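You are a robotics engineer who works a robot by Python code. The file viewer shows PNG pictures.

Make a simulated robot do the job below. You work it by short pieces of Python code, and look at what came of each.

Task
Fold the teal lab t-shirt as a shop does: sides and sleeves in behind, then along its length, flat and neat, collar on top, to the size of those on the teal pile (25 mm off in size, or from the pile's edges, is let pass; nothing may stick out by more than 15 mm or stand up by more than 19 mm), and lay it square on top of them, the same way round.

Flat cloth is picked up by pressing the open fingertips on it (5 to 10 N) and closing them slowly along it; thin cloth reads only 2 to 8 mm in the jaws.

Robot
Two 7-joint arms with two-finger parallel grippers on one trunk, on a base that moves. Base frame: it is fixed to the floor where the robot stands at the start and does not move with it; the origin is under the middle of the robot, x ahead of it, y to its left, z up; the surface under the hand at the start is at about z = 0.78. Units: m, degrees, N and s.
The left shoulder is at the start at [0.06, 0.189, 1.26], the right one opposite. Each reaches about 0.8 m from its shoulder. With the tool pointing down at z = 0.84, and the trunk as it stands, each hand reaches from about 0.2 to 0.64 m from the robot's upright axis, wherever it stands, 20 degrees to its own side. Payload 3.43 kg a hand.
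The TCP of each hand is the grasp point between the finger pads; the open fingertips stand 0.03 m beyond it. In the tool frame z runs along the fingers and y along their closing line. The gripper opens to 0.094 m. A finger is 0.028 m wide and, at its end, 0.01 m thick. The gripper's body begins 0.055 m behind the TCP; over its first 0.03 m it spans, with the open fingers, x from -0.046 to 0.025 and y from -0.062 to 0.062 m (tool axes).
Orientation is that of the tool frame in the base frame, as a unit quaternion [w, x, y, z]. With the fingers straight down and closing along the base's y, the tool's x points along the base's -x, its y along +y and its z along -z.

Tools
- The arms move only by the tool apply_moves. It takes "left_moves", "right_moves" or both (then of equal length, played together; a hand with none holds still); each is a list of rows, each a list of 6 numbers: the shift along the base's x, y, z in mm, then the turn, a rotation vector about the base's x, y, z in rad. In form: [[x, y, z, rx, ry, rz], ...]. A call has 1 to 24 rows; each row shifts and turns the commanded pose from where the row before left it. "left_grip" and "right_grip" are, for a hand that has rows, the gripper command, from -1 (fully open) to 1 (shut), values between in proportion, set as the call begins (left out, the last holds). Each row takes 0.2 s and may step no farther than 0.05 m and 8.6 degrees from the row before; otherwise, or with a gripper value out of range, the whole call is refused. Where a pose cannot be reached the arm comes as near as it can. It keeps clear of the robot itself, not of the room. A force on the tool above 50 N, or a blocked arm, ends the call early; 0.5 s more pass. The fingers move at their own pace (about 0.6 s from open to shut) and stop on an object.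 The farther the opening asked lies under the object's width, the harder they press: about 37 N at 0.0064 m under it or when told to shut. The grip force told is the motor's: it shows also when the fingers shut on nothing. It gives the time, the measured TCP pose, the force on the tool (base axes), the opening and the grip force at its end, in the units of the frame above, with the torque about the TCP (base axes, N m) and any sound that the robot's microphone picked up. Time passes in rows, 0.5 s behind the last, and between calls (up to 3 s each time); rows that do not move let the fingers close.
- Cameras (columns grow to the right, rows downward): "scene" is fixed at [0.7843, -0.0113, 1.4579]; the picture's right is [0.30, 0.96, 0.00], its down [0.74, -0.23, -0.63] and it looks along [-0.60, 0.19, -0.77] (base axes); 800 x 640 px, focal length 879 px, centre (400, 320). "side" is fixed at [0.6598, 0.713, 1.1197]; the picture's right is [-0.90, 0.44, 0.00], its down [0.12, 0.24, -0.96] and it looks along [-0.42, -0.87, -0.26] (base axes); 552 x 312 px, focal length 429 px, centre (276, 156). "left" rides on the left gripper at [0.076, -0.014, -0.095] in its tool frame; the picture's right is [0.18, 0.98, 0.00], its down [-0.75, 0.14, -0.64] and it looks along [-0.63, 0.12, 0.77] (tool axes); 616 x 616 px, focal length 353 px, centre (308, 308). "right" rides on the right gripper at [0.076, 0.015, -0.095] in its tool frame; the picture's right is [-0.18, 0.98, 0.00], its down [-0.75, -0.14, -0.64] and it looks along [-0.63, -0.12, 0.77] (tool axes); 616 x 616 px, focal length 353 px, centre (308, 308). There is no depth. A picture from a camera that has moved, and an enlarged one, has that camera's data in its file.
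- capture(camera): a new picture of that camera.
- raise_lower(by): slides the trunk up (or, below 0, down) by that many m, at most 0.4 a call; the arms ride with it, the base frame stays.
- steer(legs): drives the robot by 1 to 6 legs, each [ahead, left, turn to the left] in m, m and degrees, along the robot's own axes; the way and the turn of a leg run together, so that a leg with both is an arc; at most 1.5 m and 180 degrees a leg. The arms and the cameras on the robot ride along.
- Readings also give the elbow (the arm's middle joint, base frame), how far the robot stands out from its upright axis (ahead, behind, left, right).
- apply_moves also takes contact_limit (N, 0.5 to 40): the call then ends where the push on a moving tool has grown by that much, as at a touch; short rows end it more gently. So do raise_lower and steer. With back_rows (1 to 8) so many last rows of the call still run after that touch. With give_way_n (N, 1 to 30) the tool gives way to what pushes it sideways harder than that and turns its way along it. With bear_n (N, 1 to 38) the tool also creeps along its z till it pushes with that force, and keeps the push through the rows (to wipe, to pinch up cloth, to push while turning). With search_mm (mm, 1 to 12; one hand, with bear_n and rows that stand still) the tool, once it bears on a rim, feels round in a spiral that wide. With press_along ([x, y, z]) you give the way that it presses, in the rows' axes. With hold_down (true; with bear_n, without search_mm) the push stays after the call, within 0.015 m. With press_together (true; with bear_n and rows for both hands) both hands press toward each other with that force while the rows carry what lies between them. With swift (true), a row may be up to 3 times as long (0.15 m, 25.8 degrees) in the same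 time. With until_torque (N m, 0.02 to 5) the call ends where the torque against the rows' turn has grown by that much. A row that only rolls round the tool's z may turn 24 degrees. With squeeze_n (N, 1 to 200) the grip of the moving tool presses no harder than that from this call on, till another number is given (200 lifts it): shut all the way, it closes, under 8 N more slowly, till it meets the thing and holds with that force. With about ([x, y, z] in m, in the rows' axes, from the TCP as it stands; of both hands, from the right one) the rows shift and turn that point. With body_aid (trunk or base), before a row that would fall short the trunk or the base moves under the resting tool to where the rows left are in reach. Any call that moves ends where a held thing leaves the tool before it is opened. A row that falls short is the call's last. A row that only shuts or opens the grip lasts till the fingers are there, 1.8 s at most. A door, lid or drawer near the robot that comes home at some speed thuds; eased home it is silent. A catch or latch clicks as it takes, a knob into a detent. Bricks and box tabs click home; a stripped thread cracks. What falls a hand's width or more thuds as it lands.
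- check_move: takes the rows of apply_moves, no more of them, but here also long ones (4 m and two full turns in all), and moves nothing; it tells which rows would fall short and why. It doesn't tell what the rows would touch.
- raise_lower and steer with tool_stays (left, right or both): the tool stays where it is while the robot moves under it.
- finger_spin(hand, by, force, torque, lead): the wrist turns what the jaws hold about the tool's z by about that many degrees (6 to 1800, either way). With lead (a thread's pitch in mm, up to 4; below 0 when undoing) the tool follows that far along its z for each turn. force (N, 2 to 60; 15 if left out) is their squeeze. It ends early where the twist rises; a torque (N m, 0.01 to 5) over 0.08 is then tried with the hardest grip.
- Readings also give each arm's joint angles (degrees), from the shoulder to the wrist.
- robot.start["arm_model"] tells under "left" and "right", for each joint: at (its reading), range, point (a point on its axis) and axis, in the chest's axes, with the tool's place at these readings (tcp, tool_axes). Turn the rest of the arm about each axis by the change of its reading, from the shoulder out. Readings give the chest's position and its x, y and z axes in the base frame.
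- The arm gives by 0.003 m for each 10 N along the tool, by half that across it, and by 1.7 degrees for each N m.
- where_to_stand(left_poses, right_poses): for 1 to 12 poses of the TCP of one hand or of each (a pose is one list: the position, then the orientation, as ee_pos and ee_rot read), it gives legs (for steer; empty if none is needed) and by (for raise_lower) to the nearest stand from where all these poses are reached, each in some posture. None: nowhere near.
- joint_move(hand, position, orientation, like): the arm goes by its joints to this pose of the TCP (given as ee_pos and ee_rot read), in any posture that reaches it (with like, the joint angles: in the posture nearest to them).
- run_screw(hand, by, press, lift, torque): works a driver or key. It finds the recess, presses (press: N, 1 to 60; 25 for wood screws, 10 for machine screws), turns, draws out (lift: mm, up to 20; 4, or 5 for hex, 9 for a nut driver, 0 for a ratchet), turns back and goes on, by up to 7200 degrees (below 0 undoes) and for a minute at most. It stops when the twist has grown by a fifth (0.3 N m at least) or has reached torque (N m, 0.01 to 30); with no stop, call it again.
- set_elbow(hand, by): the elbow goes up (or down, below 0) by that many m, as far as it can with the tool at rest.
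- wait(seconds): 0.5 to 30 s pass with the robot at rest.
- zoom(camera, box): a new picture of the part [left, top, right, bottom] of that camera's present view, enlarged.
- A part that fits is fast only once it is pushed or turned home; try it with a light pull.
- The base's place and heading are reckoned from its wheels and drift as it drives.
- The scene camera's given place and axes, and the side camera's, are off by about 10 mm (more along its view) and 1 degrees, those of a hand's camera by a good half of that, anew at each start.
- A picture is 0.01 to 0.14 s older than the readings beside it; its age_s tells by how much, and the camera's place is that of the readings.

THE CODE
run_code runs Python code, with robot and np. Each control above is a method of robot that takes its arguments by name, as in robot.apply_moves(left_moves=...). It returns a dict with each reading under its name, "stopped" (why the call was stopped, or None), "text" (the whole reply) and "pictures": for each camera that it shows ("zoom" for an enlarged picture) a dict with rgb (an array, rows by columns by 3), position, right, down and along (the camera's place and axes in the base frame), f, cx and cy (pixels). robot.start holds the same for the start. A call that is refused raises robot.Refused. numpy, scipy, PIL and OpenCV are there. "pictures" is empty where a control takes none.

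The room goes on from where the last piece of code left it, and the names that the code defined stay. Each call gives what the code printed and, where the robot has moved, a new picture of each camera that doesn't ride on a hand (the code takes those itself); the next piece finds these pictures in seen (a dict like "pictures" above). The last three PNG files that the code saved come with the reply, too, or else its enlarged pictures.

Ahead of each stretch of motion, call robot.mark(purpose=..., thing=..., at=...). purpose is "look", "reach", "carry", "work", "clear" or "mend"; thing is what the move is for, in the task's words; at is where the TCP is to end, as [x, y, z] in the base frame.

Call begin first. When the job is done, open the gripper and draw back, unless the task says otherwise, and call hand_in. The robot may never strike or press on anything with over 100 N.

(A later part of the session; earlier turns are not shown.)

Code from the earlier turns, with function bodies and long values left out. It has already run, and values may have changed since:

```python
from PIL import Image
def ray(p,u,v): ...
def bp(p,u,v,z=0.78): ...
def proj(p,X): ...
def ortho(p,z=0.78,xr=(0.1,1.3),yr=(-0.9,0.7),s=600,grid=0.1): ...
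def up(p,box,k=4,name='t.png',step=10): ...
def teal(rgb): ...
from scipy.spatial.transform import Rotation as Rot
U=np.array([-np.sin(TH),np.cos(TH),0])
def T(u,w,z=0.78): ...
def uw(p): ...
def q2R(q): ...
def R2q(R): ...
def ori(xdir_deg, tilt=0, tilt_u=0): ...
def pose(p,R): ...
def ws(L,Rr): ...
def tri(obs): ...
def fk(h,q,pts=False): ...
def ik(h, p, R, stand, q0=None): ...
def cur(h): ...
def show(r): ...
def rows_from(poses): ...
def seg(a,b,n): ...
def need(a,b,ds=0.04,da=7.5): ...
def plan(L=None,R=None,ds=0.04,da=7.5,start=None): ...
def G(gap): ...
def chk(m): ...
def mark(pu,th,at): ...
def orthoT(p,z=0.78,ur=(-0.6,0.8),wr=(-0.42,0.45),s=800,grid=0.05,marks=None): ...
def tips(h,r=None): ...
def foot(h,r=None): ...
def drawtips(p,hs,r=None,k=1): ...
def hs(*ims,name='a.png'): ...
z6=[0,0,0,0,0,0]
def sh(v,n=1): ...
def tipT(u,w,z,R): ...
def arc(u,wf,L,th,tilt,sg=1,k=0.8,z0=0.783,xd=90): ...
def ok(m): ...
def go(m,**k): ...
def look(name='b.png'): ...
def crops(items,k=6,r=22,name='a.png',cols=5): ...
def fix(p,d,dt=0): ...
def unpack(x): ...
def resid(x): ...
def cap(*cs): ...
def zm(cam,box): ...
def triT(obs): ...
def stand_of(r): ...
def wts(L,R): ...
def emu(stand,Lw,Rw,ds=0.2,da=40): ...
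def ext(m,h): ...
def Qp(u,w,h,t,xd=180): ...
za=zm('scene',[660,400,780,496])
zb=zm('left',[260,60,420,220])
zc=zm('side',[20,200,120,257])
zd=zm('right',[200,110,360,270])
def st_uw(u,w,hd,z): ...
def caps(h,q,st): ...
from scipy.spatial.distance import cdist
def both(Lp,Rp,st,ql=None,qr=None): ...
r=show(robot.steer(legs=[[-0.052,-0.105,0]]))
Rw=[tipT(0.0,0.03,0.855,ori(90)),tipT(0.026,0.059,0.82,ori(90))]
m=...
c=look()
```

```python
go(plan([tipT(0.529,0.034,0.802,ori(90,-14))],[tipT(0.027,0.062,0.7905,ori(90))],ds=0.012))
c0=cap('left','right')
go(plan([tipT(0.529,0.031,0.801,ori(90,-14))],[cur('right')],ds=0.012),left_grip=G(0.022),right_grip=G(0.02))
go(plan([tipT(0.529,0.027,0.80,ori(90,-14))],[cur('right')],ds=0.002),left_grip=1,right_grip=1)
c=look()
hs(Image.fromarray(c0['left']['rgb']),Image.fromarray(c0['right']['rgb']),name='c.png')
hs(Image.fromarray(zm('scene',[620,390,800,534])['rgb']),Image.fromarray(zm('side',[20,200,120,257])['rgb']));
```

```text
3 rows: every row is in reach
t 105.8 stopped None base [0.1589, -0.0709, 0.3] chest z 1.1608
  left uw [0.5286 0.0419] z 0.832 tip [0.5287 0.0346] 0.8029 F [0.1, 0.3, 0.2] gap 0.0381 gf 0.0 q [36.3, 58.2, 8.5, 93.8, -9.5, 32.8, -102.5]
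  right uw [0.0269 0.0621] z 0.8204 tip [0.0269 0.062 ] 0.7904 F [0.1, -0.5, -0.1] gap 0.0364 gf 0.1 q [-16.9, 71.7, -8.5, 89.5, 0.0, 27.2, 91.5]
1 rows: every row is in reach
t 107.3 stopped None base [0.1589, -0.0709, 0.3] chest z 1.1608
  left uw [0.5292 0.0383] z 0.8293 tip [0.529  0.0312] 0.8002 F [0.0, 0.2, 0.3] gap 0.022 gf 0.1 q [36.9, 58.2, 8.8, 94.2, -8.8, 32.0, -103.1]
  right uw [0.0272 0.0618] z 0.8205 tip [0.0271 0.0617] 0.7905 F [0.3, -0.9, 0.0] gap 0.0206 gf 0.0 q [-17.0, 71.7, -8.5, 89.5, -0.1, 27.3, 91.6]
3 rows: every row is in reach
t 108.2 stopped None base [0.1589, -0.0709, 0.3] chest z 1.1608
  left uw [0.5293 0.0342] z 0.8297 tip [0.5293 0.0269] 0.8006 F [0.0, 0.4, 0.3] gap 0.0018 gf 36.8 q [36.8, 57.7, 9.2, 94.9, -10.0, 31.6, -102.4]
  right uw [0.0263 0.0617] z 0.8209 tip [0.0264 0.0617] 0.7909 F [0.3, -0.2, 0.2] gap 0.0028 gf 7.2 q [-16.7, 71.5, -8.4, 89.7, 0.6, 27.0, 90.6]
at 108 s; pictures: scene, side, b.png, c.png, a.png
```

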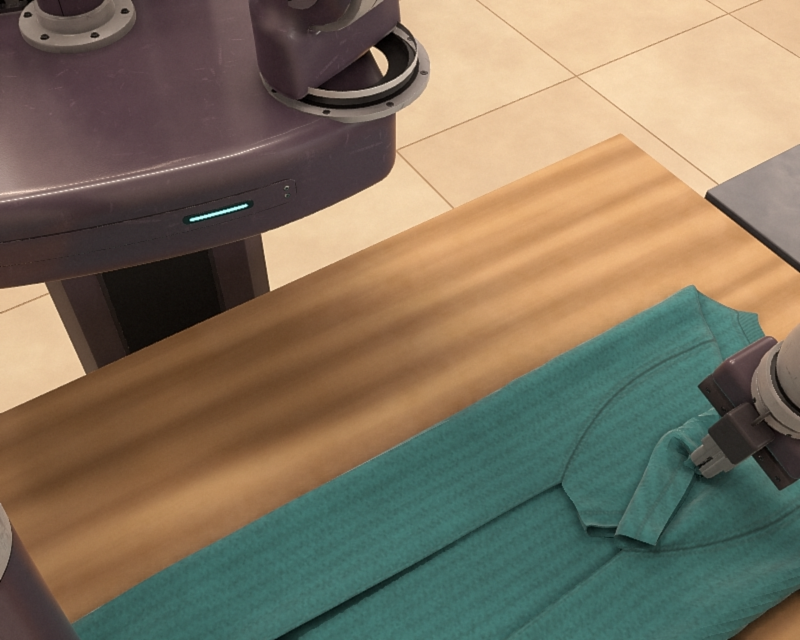

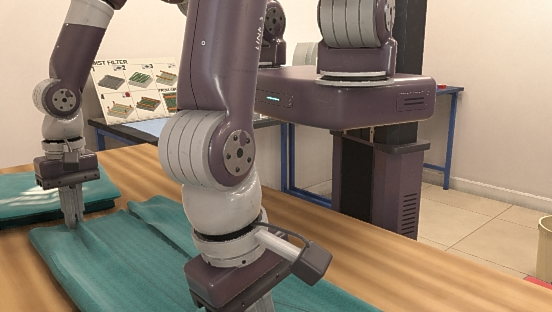

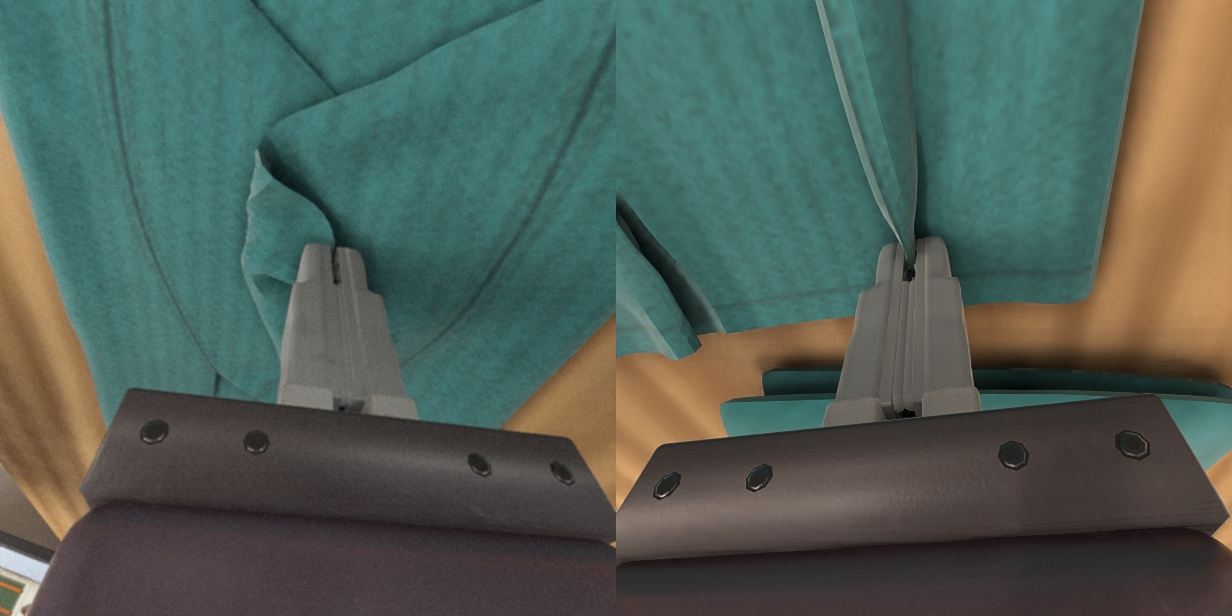

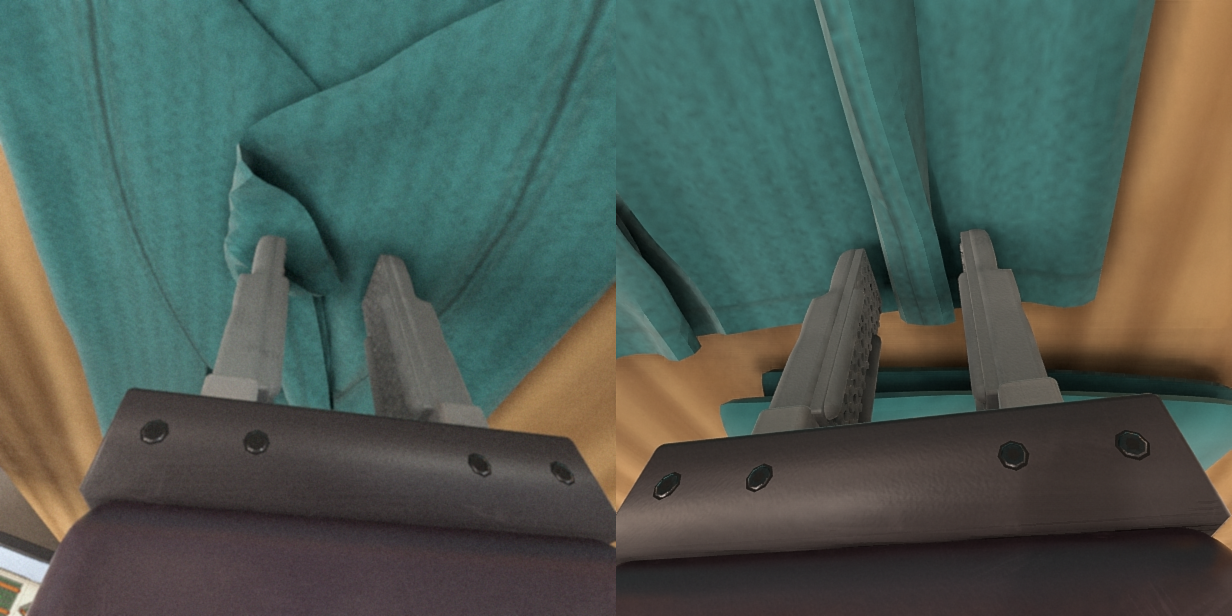

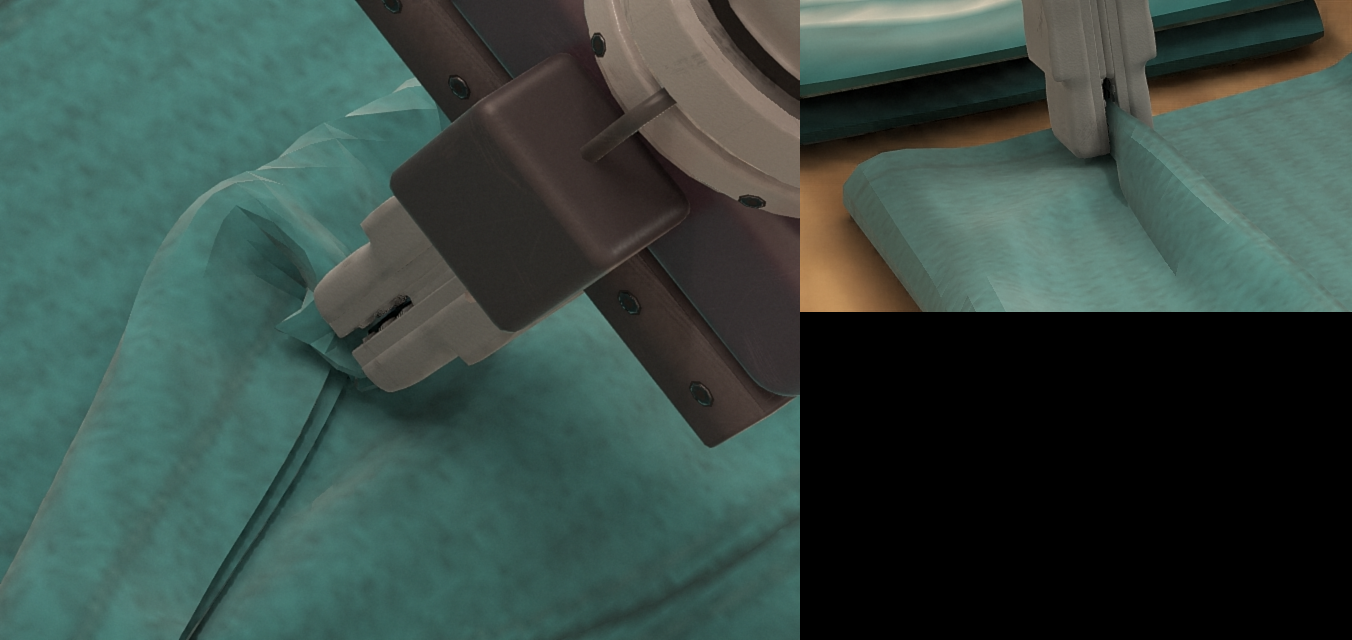

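```python
Lw=[tipT(0.529,0.022,0.815,ori(90,-13)),tipT(0.53,0.005,0.83,ori(90,-10)),tipT(0.531,-0.015,0.835,ori(90,-7))]
Rw=[tipT(0.0265,0.061,0.7925,ori(90,4)),tipT(0.0265,0.06,0.794,ori(90,9)),tipT(0.0265,0.059,0.795,ori(90,14))]
go(plan(Lw,Rw,ds=0.012,da=4))
c=look()
hs(Image.fromarray(zm('scene',[560,360,800,552])['rgb']),Image.fromarray(zm('side',[20,200,120,257])['rgb']));
```

```text
7 rows: every row is in reach
t 110.1 stopped None base [0.1589, -0.0709, 0.3] chest z 1.1608
  left uw [ 0.5299 -0.0119] z 0.8648 tip [ 0.53   -0.0155] 0.835 F [0.0, 0.3, -0.1] gap 0.0018 gf 36.9 q [41.1, 43.9, 14.4, 111.3, -11.5, 16.7, -104.1]
  right uw [0.026  0.0517] z 0.8235 tip [0.0261 0.0591] 0.7944 F [-0.2, -0.5, 0.7] gap 0.0028 gf 7.2 q [-16.9, 63.9, -2.1, 103.2, -10.7, 0.7, 102.2]
at 110 s; pictures: scene, side, b.png, a.png
```

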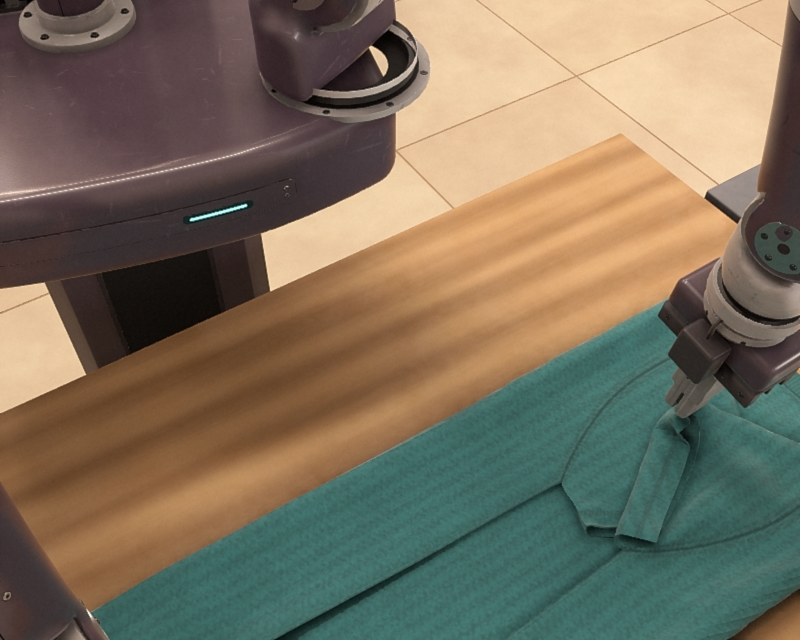

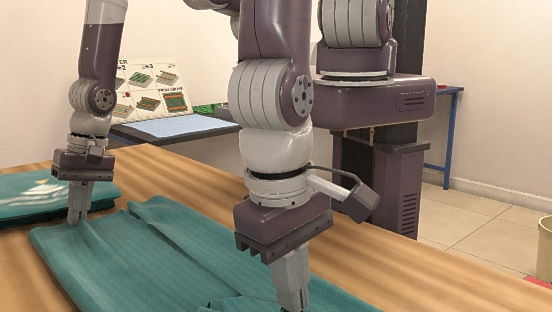

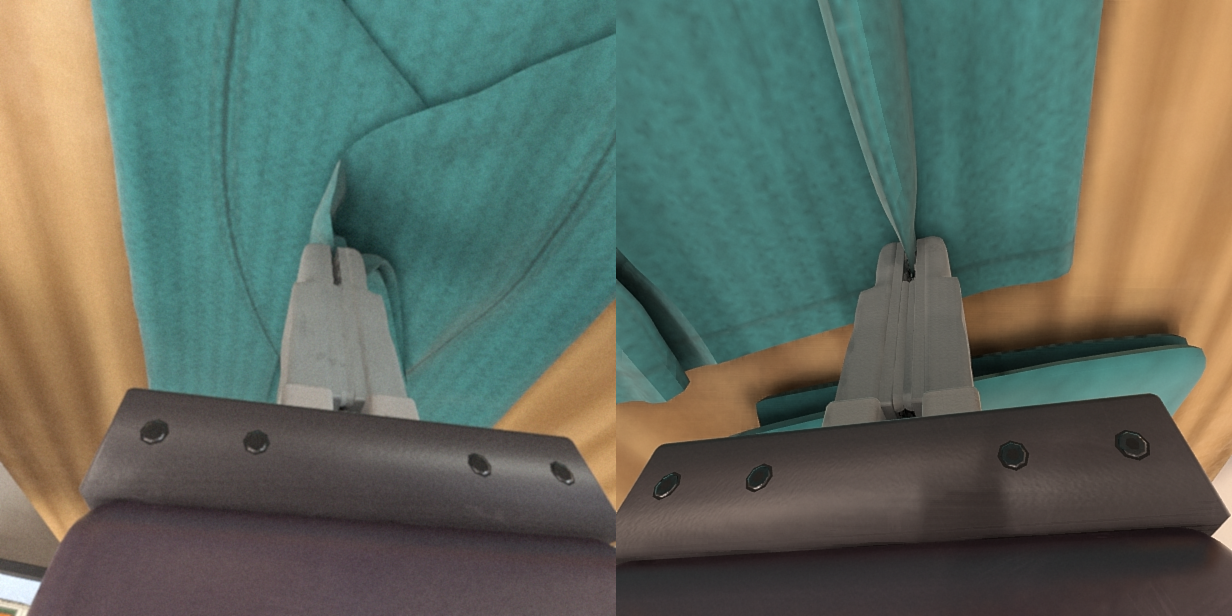

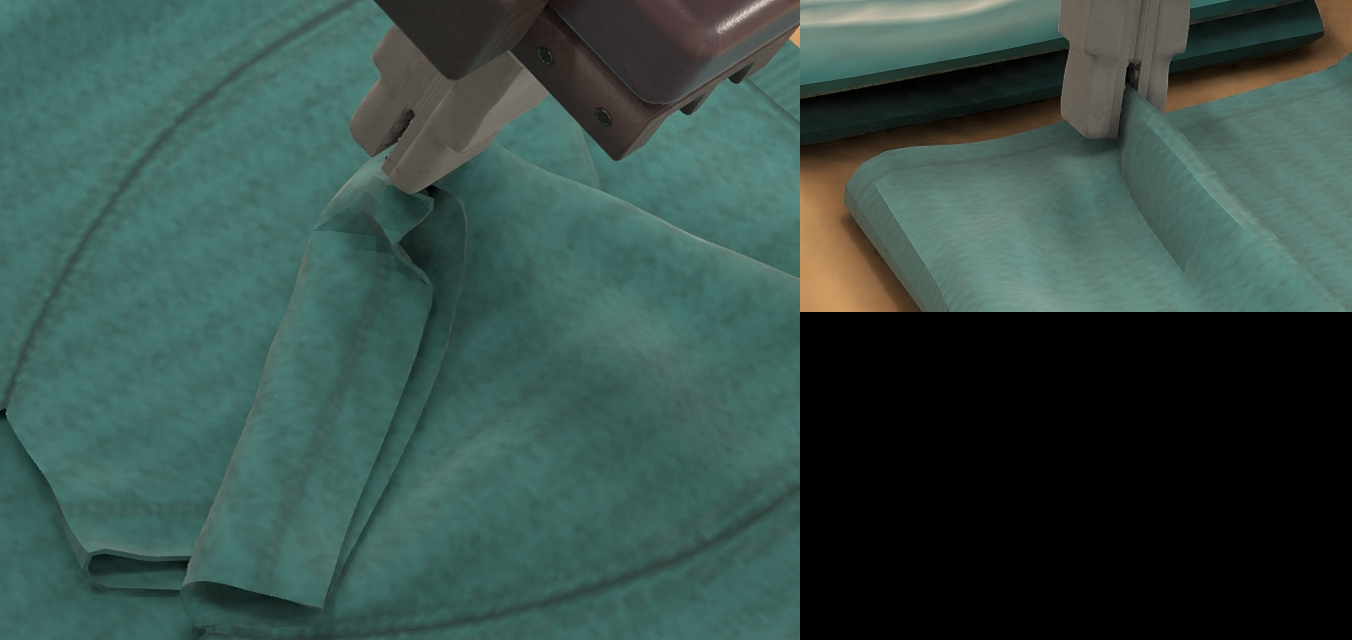

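```python
Lw=[tipT(0.532,-0.032,0.828,ori(90,-5)),tipT(0.533,-0.046,0.815,ori(90,-3))]
go(plan(Lw,None,ds=0.01,da=4))
c=look()
hs(Image.fromarray(zm('scene',[520,340,800,564])['rgb']),orthoT(c['scene'],z=0.787,ur=(0.35,0.7),wr=(-0.2,0.2),s=1600));
```

```text
4 rows: every row is in reach
t 111.5 stopped None base [0.1589, -0.0709, 0.3] chest z 1.1608
  left uw [ 0.5337 -0.0448] z 0.8444 tip [ 0.5336 -0.0465] 0.8144 F [-0.1, 0.1, 0.0] gap 0.0018 gf 37.1 q [45.6, 42.4, 20.6, 115.1, -17.6, 4.8, -102.7]
  right uw [0.0265 0.0519] z 0.8239 tip [0.0266 0.0592] 0.7948 F [-0.5, -0.6, 0.6] gap 0.0028 gf 7.4 q [-17.0, 63.7, -2.0, 103.2, -10.8, 0.9, 102.3]
at 112 s; pictures: scene, side, b.png, a.png
```

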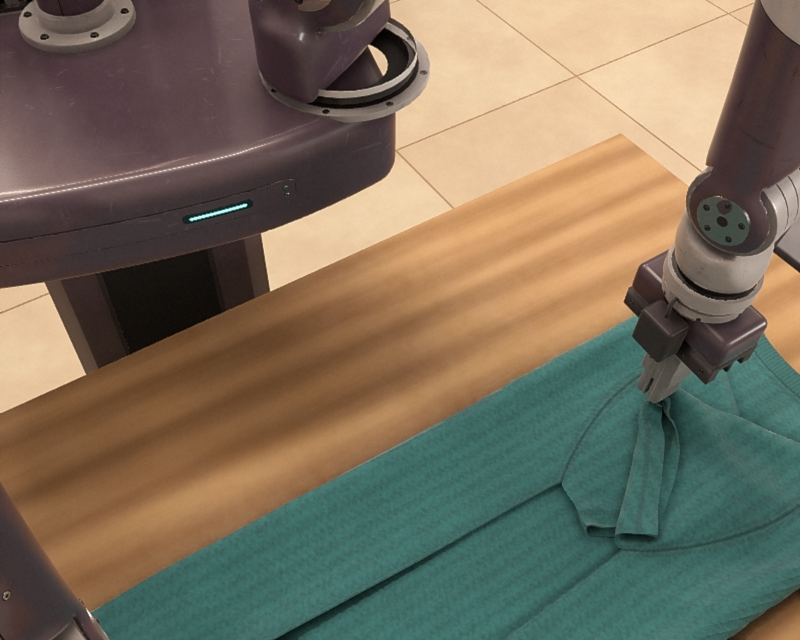

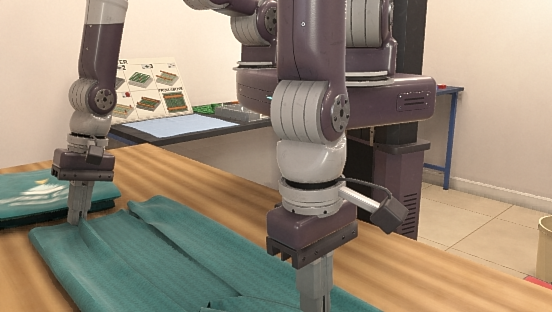

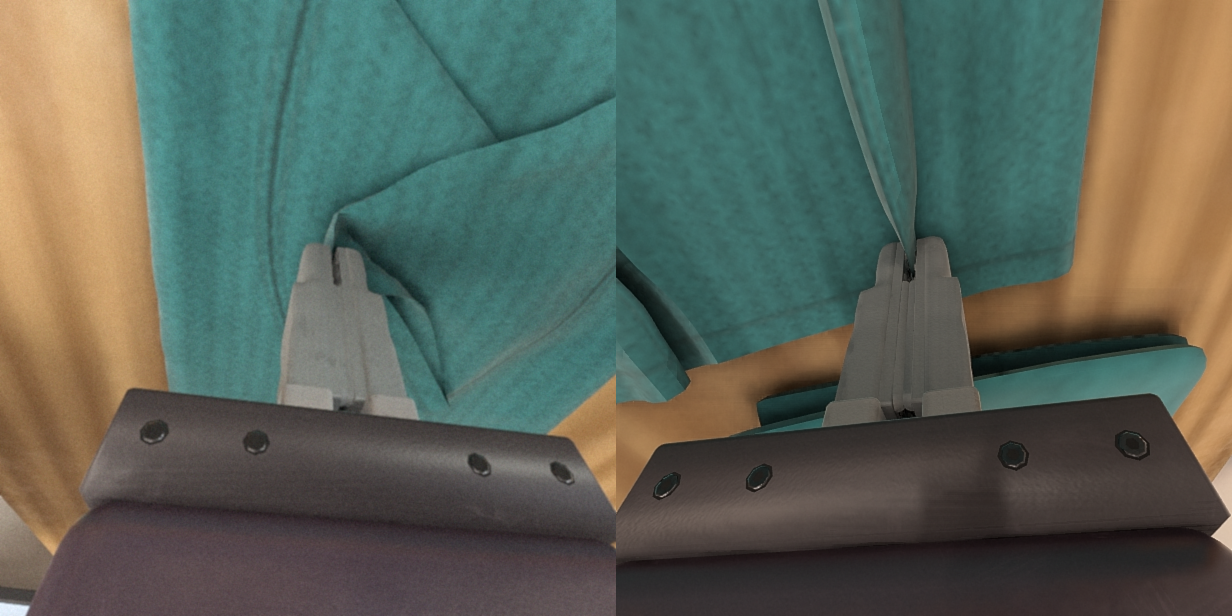

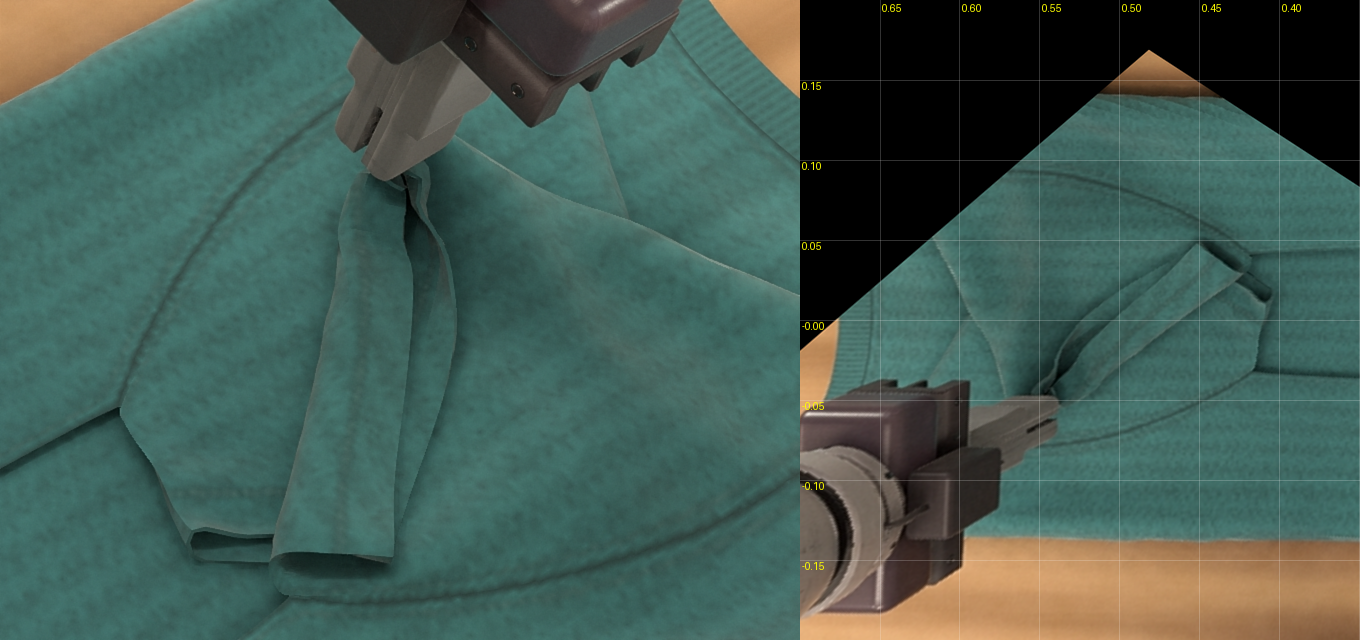

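```python
go(plan([tipT(0.537,-0.057,0.81,ori(90,-2))],None,ds=0.005,da=4))
c0=cap('left','scene')
Lw=[tipT(0.538,-0.062,0.811,ori(90,-2)),tipT(0.539,-0.075,0.812,ori(90,-1)),tipT(0.54,-0.088,0.818,ori(90,0)),tipT(0.535,-0.085,0.86,ori(90,0))]
Rw=[tipT(0.0265,0.055,0.796,ori(90,13)),tipT(0.0265,0.043,0.798,ori(90,10)),tipT(0.0265,0.026,0.804,ori(90,6)),tipT(0.03,0.005,0.85,ori(90,0))]
mark('clear','teal lab t-shirt, far flap',Lw[-1][0])
go(plan(Lw,Rw,ds=0.022,da=4),left_grip=G(0.032),right_grip=G(0.032))
c=look()
hs(Image.fromarray(zm('scene',[520,340,800,564])['rgb']),orthoT(c['scene'],z=0.787,ur=(0.35,0.7),wr=(-0.2,0.2),s=1600));
Image.fromarray(zm('side',[10,185,230,310])['rgb']).save('c.png')
```

```text
3 rows: every row is in reach
t 112.7 stopped None base [0.1589, -0.0709, 0.3] chest z 1.1608
  left uw [ 0.5366 -0.0553] z 0.8402 tip [ 0.5366 -0.0563] 0.8102 F [0.2, 0.2, 0.3] gap 0.0018 gf 36.6 q [47.5, 38.1, 28.9, 112.2, -23.2, 2.7, -98.4]
  right uw [0.0265 0.0519] z 0.8238 tip [0.0266 0.0592] 0.7947 F [-0.3, -0.5, 0.6] gap 0.0028 gf 7.6 q [-17.0, 63.8, -2.0, 103.1, -10.8, 0.9, 102.3]
6 rows: every row is in reach
t 114.7 stopped None base [0.1589, -0.0709, 0.3] chest z 1.1609
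  left uw [ 0.5355 -0.0851] z 0.8895 tip [ 0.5355 -0.085 ] 0.8595 F [0.0, 0.4, 0.2] gap 0.0318 gf 0.1 q [51.6, 31.3, 21.1, 127.6, -28.1, -0.3, -98.0]
  right uw [0.0309 0.0044] z 0.8803 tip [0.0307 0.0043] 0.8503 F [0.1, -0.2, 0.1] gap 0.0318 gf 0.1 q [-17.8, 55.2, -4.5, 108.0, -0.8, 21.3, 92.9]
at 115 s; pictures: scene, side, b.png, a.png, c.png
```

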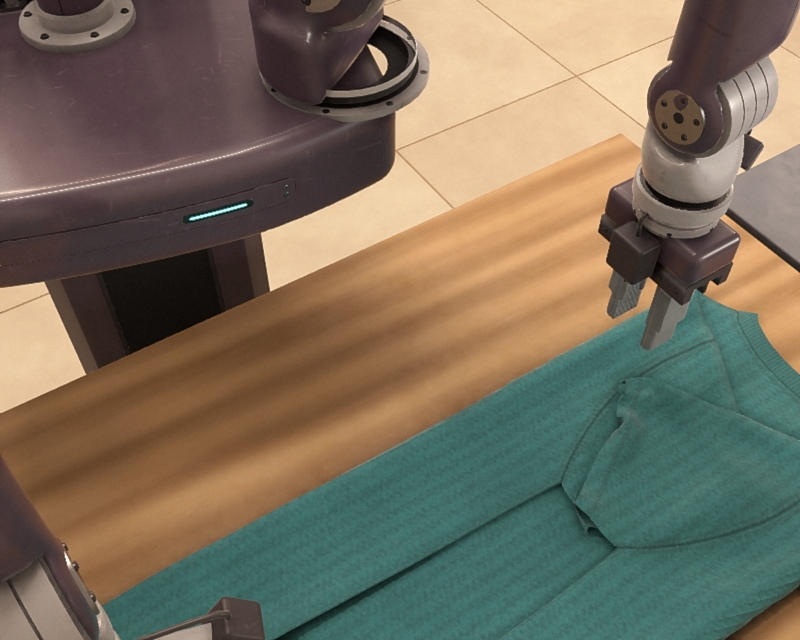

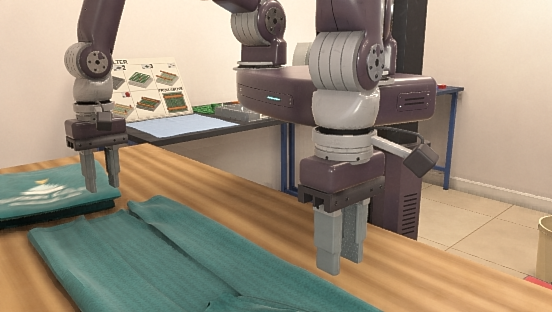

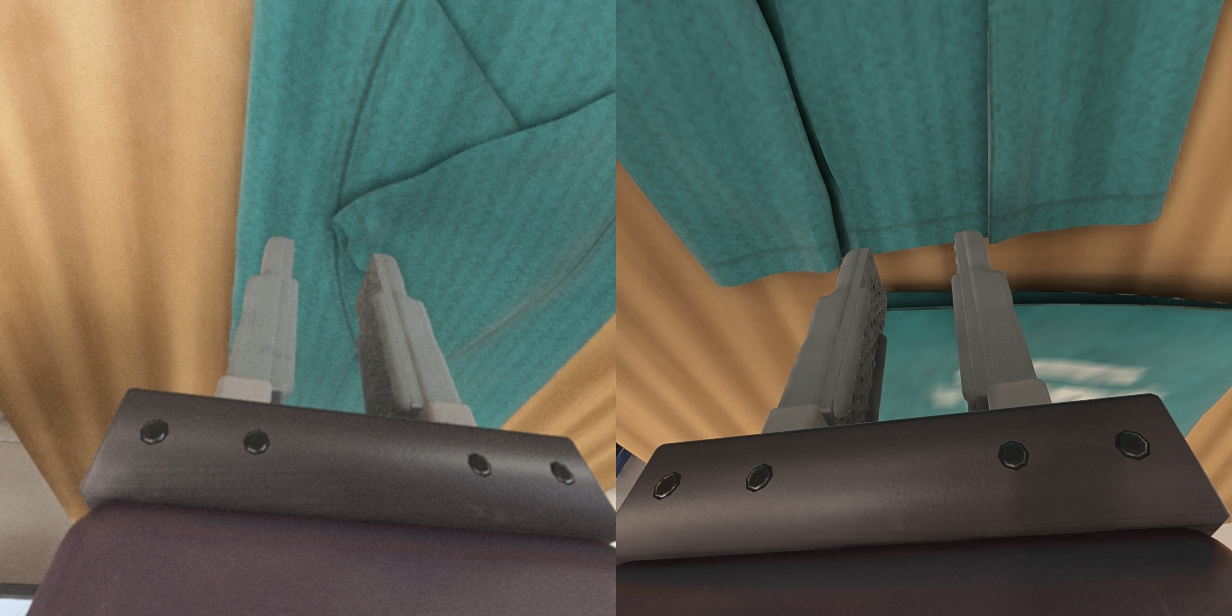

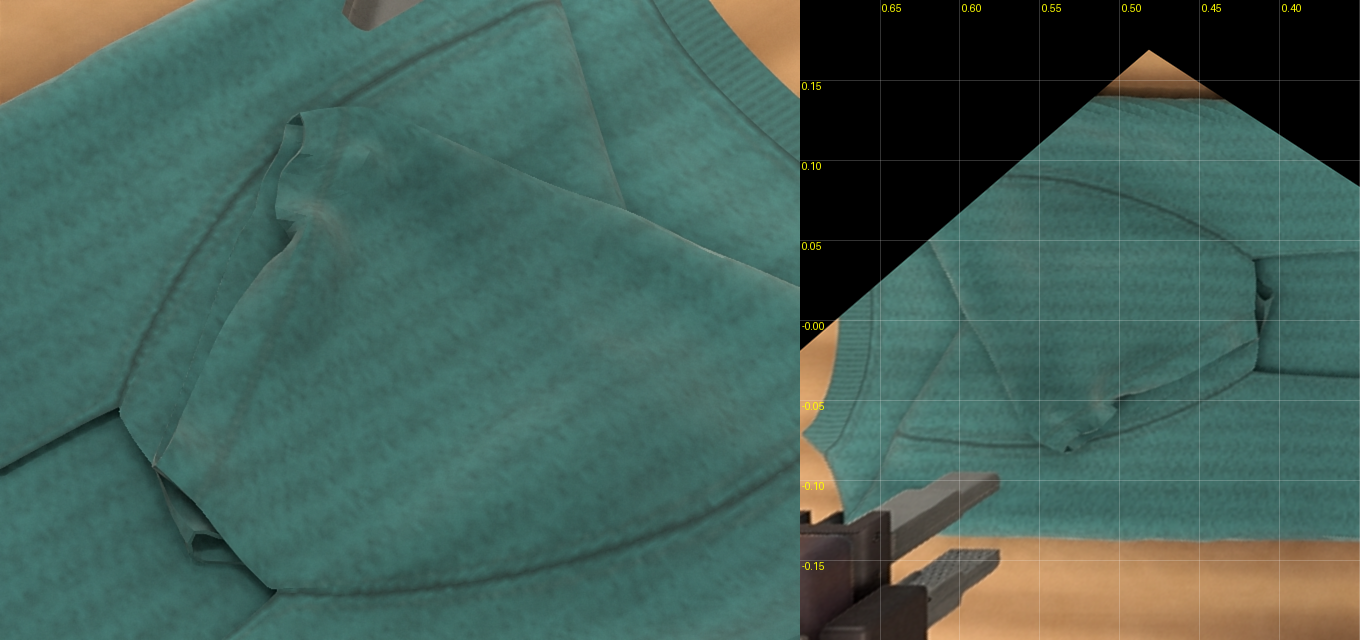

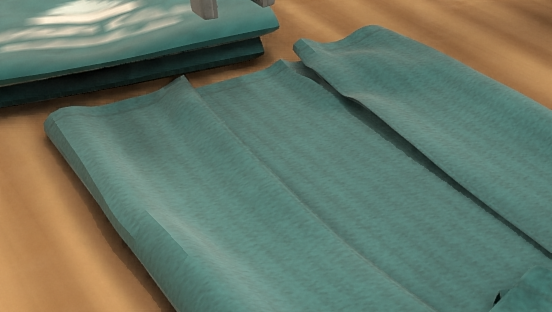

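```python
Lw=[tipT(0.33,0.04,0.875,ori(130)),tipT(0.10,0.095,0.85,ori(170)),tipT(0.028,0.10,0.818,ori(180))]
Rw=[tipT(0.03,-0.06,0.86,ori(130)),tipT(0.029,-0.10,0.84,ori(170)),tipT(0.028,-0.105,0.818,ori(180))]
mark('reach','teal lab t-shirt, hem corners',T(0.028,0.10,0.815))
go(plan(Lw,Rw,ds=0.045,da=8),left_grip=G(0.035),right_grip=G(0.035))
c=look()
hs(orthoT(c['left'],z=0.788,ur=(-0.07,0.11),wr=(0.0,0.18),s=3300,grid=0.02,marks=foot('left')),orthoT(c['right'],z=0.788,ur=(-0.07,0.11),wr=(-0.18,0.0),s=3300,grid=0.02,marks=foot('right')));
orthoT(c['scene'],z=0.785,ur=(-0.05,0.8),wr=(-0.2,0.22),s=1300).save('c.png')
```

```text
14 rows: every row is in reach
t 118.5 stopped None base [0.1589, -0.0709, 0.3] chest z 1.1597
  left uw [0.0263 0.0997] z 0.8486 tip [0.0265 0.0997] 0.8186 F [0.1, 0.4, 0.2] gap 0.0347 gf 0.1 q [-25.9, 78.1, -9.8, 66.0, -0.3, 45.9, 41.8]
  right uw [ 0.0269 -0.1046] z 0.8476 tip [ 0.0269 -0.1048] 0.8176 F [0.4, -0.1, 0.2] gap 0.035 gf 0.0 q [-17.9, 43.5, 16.6, 120.2, -1.6, 0.0, 3.9]
at 119 s; pictures: scene, side, b.png, a.png, c.png
```

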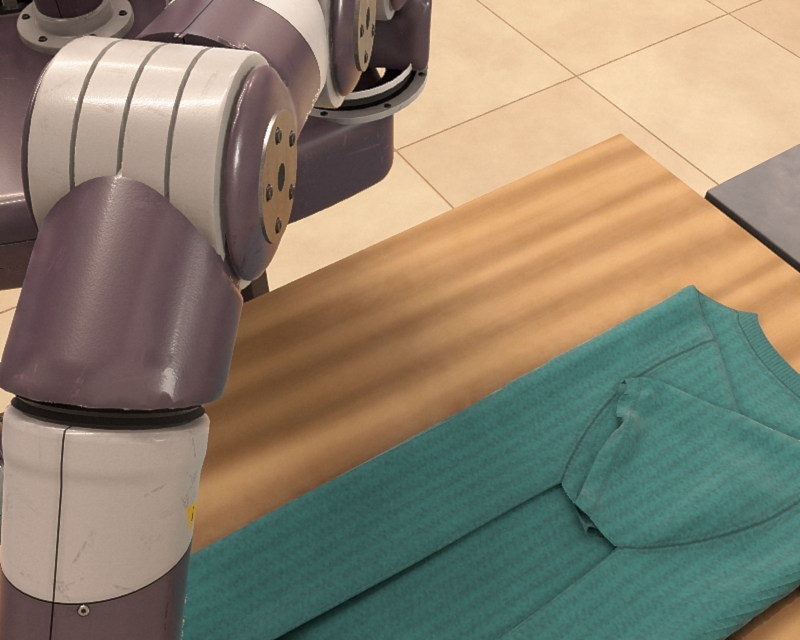

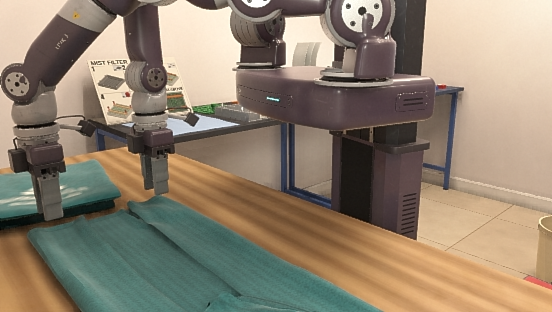

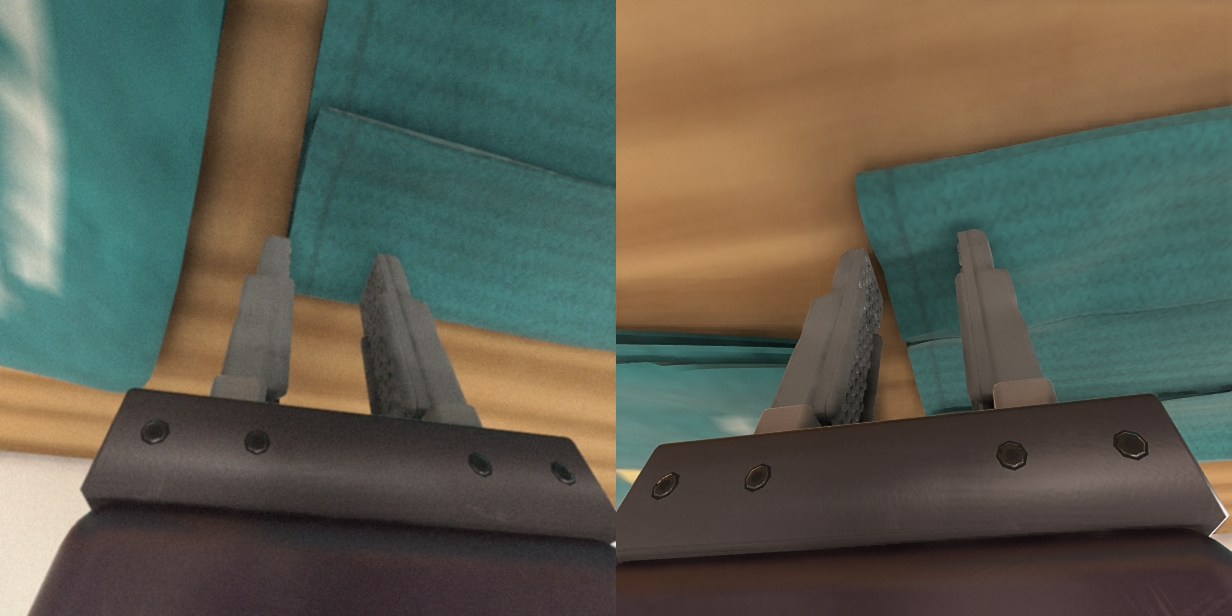

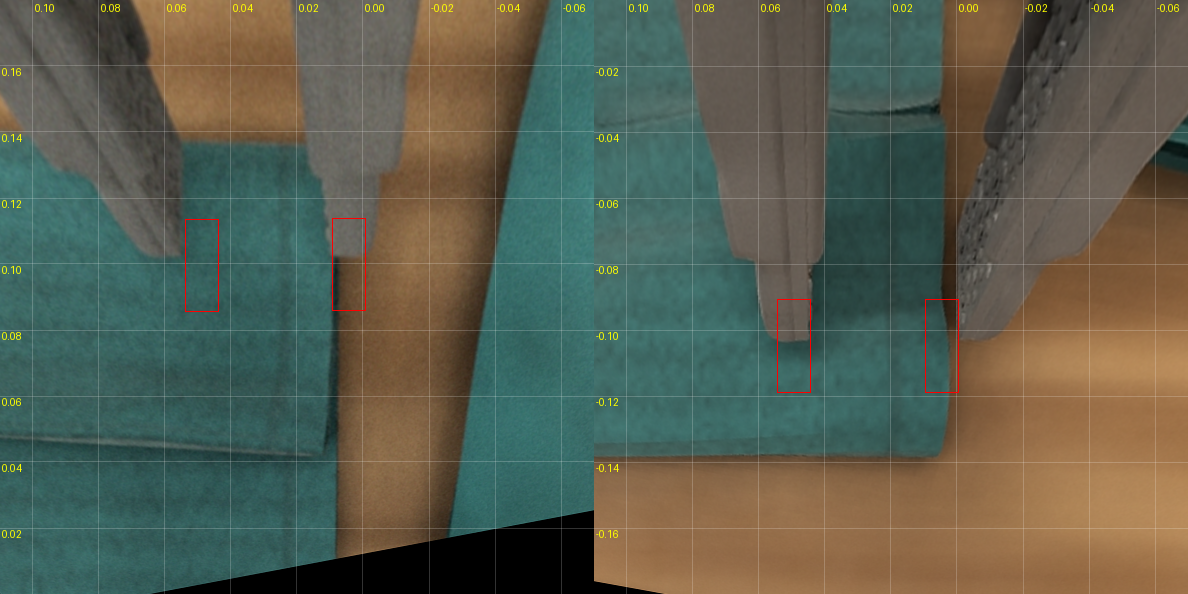

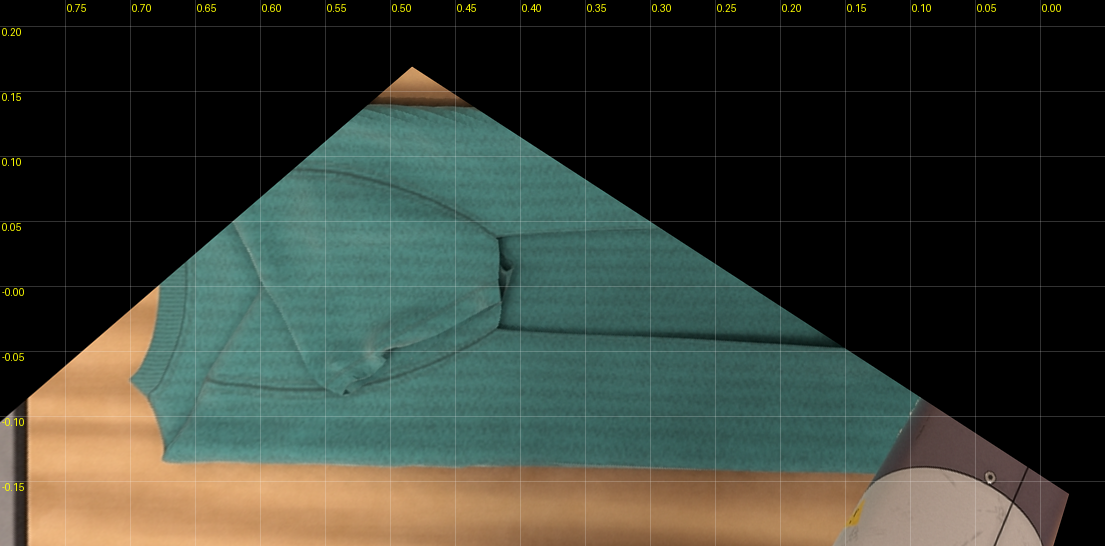

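```python
go(plan([tipT(0.0345,0.10,0.80,ori(180))],[tipT(0.0295,-0.103,0.80,ori(180))],ds=0.02))
m=plan([tipT(0.0345,0.10,0.778,ori(180))],[tipT(0.0295,-0.103,0.778,ori(180))],ds=0.005)
show(robot.apply_moves(**m,contact_limit=3))
show(robot.apply_moves(left_moves=[z6]*4,right_moves=[z6]*4,bear_n=7))
ims=[]
for g in (0.025,0.015,0.0):
    d=0.005 if g else 0.003
    show(robot.apply_moves(left_moves=sh(U*d)+([] if g else [z6]),right_moves=sh(U*d)+([] if g else [z6]),left_grip=G(g),right_grip=G(g),bear_n=7))
    c=cap('left','right'); ims.append(np.hstack([c['left']['rgb'][100:420],c['right']['rgb'][100:420]]))
Image.fromarray(np.vstack(ims)).save('a.png')
Image.fromarray(zm('side',[10,170,190,272])['rgb']).save('c.png')
```

```text
2 rows: every row is in reach
t 119.8 stopped None base [0.1589, -0.0709, 0.3] chest z 1.1597
  left uw [0.0349 0.1003] z 0.8299 tip [0.035  0.1003] 0.7999 F [-0.2, 0.4, 0.3] gap 0.0347 gf 0.0 q [-25.2, 79.1, -8.7, 66.5, -0.2, 43.1, 40.7]
  right uw [ 0.0295 -0.1032] z 0.83 tip [ 0.0296 -0.103 ] 0.8 F [0.1, -0.4, 0.3] gap 0.035 gf 0.1 q [-18.3, 46.7, 17.0, 118.6, -3.5, -2.7, 6.2]
t 121.4 stopped stopped in row 5 (right hand): the force on the tool changed by as much as was asked; the commanded pose now lies on the row's line, as far along as the tool got base [0.1589, -0.0709, 0.3] chest z 1.1596
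  left uw [0.0349 0.1001] z 0.8135 tip [0.0349 0.1   ] 0.7835 F [0.0, 0.3, 0.5] gap 0.0347 gf 0.1 q [-25.1, 81.3, -8.2, 64.5, 0.0, 42.3, 40.5]
  right uw [ 0.0299 -0.1031] z 0.8152 tip [ 0.0298 -0.1031] 0.7852 F [-0.2, -0.4, 2.3] gap 0.0347 gf 0.0 q [-18.6, 49.2, 17.9, 116.3, 2.8, -3.4, 0.2]
t 122.5 stopped None base [0.1589, -0.0708, 0.3] chest z 1.1597
  left uw [0.0348 0.1004] z 0.8111 tip [0.0347 0.1004] 0.7811 F [-1.1, 1.6, 6.7] gap 0.0347 gf 0.1 q [-25.1, 82.0, -8.2, 63.7, 0.1, 42.3, 40.5]
  right uw [ 0.03   -0.1033] z 0.8139 tip [ 0.0299 -0.1033] 0.7839 F [-0.1, -1.5, 8.1] gap 0.0347 gf 0.1 q [-18.6, 49.5, 18.1, 116.0, 2.8, -3.7, 0.2]
t 123.5 stopped None base [0.159, -0.0709, 0.2] chest z 1.1595
  left uw [0.0383 0.1005] z 0.8109 tip [0.0381 0.1006] 0.7809 F [0.3, -1.5, 6.1] gap 0.0248 gf 1.1 q [-24.6, 81.0, -7.7, 65.2, 0.3, 41.0, 39.8]
  right uw [ 0.0339 -0.1036] z 0.8139 tip [ 0.0338 -0.1034] 0.7839 F [1.1, -1.9, 8.0] gap 0.0248 gf 0.6 q [-19.5, 49.4, 18.2, 116.2, 3.5, -4.1, 0.4]
t 124.3 stopped None base [0.1589, -0.0709, 0.3] chest z 1.1596
  left uw [0.0434 0.1002] z 0.8111 tip [0.043  0.1004] 0.7811 F [0.6, -1.9, 8.2] gap 0.0154 gf 1.7 q [-24.2, 80.1, -7.2, 66.8, 0.6, 39.5, 39.1]
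  right uw [ 0.0387 -0.1029] z 0.814 tip [ 0.0387 -0.1028] 0.784 F [0.2, -1.8, 7.5] gap 0.0154 gf 2.1 q [-20.2, 49.4, 18.2, 115.6, -0.8, -3.2, 5.4]
t 125.2 stopped None base [0.159, -0.0709, 0.3] chest z 1.1595
  left uw [0.0465 0.1   ] z 0.8116 tip [0.0462 0.1   ] 0.7816 F [0.5, -1.7, 6.6] gap 0.0088 gf 15.9 q [-23.9, 79.8, -7.0, 67.2, 0.8, 39.7, 38.7]
  right uw [ 0.0422 -0.1027] z 0.8143 tip [ 0.0422 -0.1026] 0.7843 F [0.9, -2.1, 7.3] gap 0.0059 gf 4.6 q [-20.8, 49.3, 18.2, 115.7, -0.4, -3.3, 5.7]
at 125 s; pictures: scene, side, a.png, c.png
```

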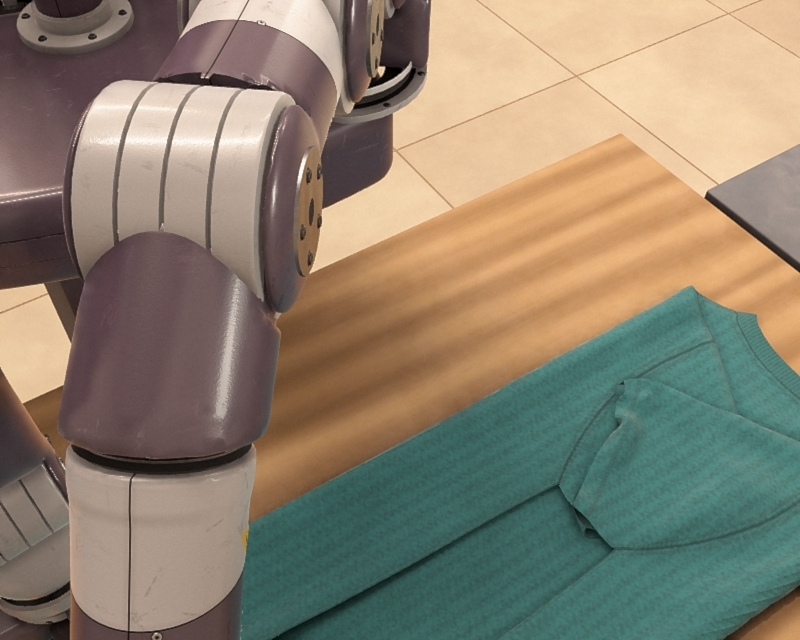

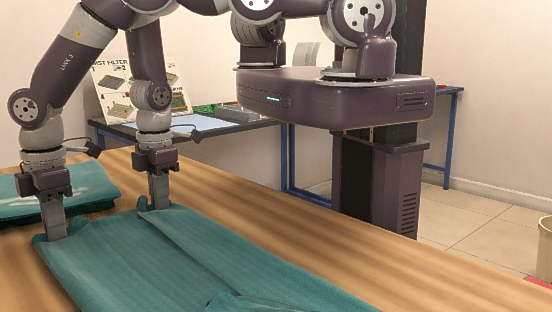

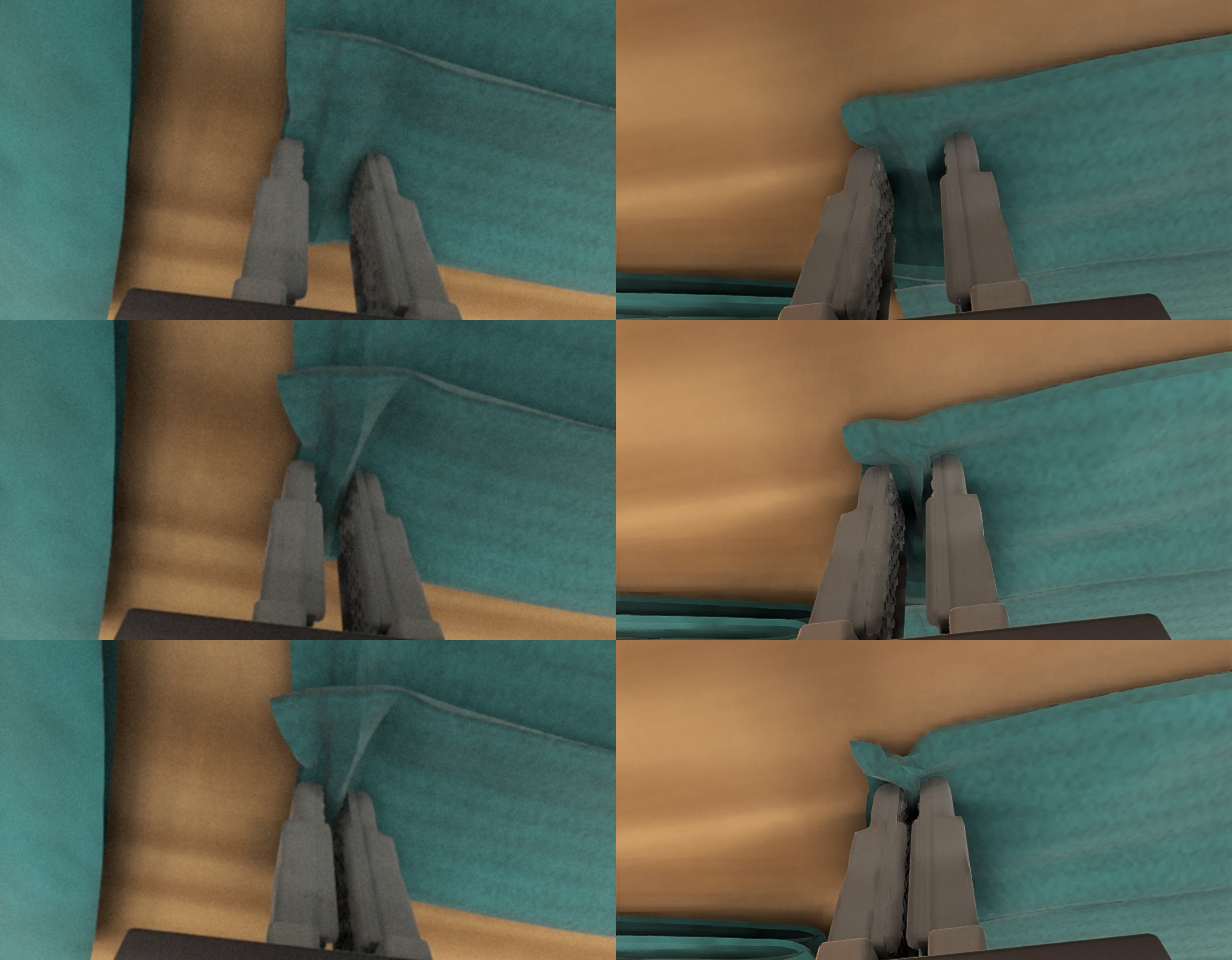

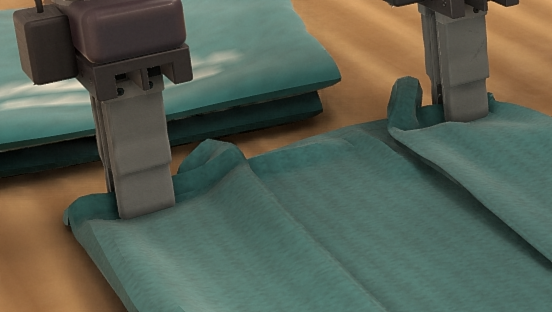

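```python
m=plan([tipT(0.047,0.10,0.805,ori(180)),tipT(0.045,0.1005,0.855,ori(180))],[tipT(0.043,-0.103,0.807,ori(180)),tipT(0.041,-0.1035,0.857,ori(180))],ds=0.02)
m={k:[z6,z6]+v for k,v in m.items()}
mark('work','teal lab t-shirt, fold along its length',T(0.5,0.10,0.84))
go(m,left_grip=1,right_grip=1,squeeze_n=35)
c=look()
Image.fromarray(zm('side',[10,130,250,266])['rgb']).save('c.png')
```

```text
7 rows: every row is in reach
t 127.1 stopped None base [0.1589, -0.0708, 0.3] chest z 1.1595
  left uw [0.0467 0.0997] z 0.8817 tip [0.0469 0.0998] 0.8517 F [-0.1, 0.5, -0.1] gap 0.008 gf 13.3 q [-24.2, 70.8, -9.5, 74.5, -0.5, 44.1, 40.1]
  right uw [ 0.0415 -0.1049] z 0.8845 tip [ 0.0414 -0.105 ] 0.8545 F [0.1, -0.3, -0.3] gap 0.0028 gf 36.9 q [-20.9, 33.0, 21.9, 119.3, -2.3, 6.1, 7.7]
at 127 s; pictures: scene, side, b.png, c.png
```

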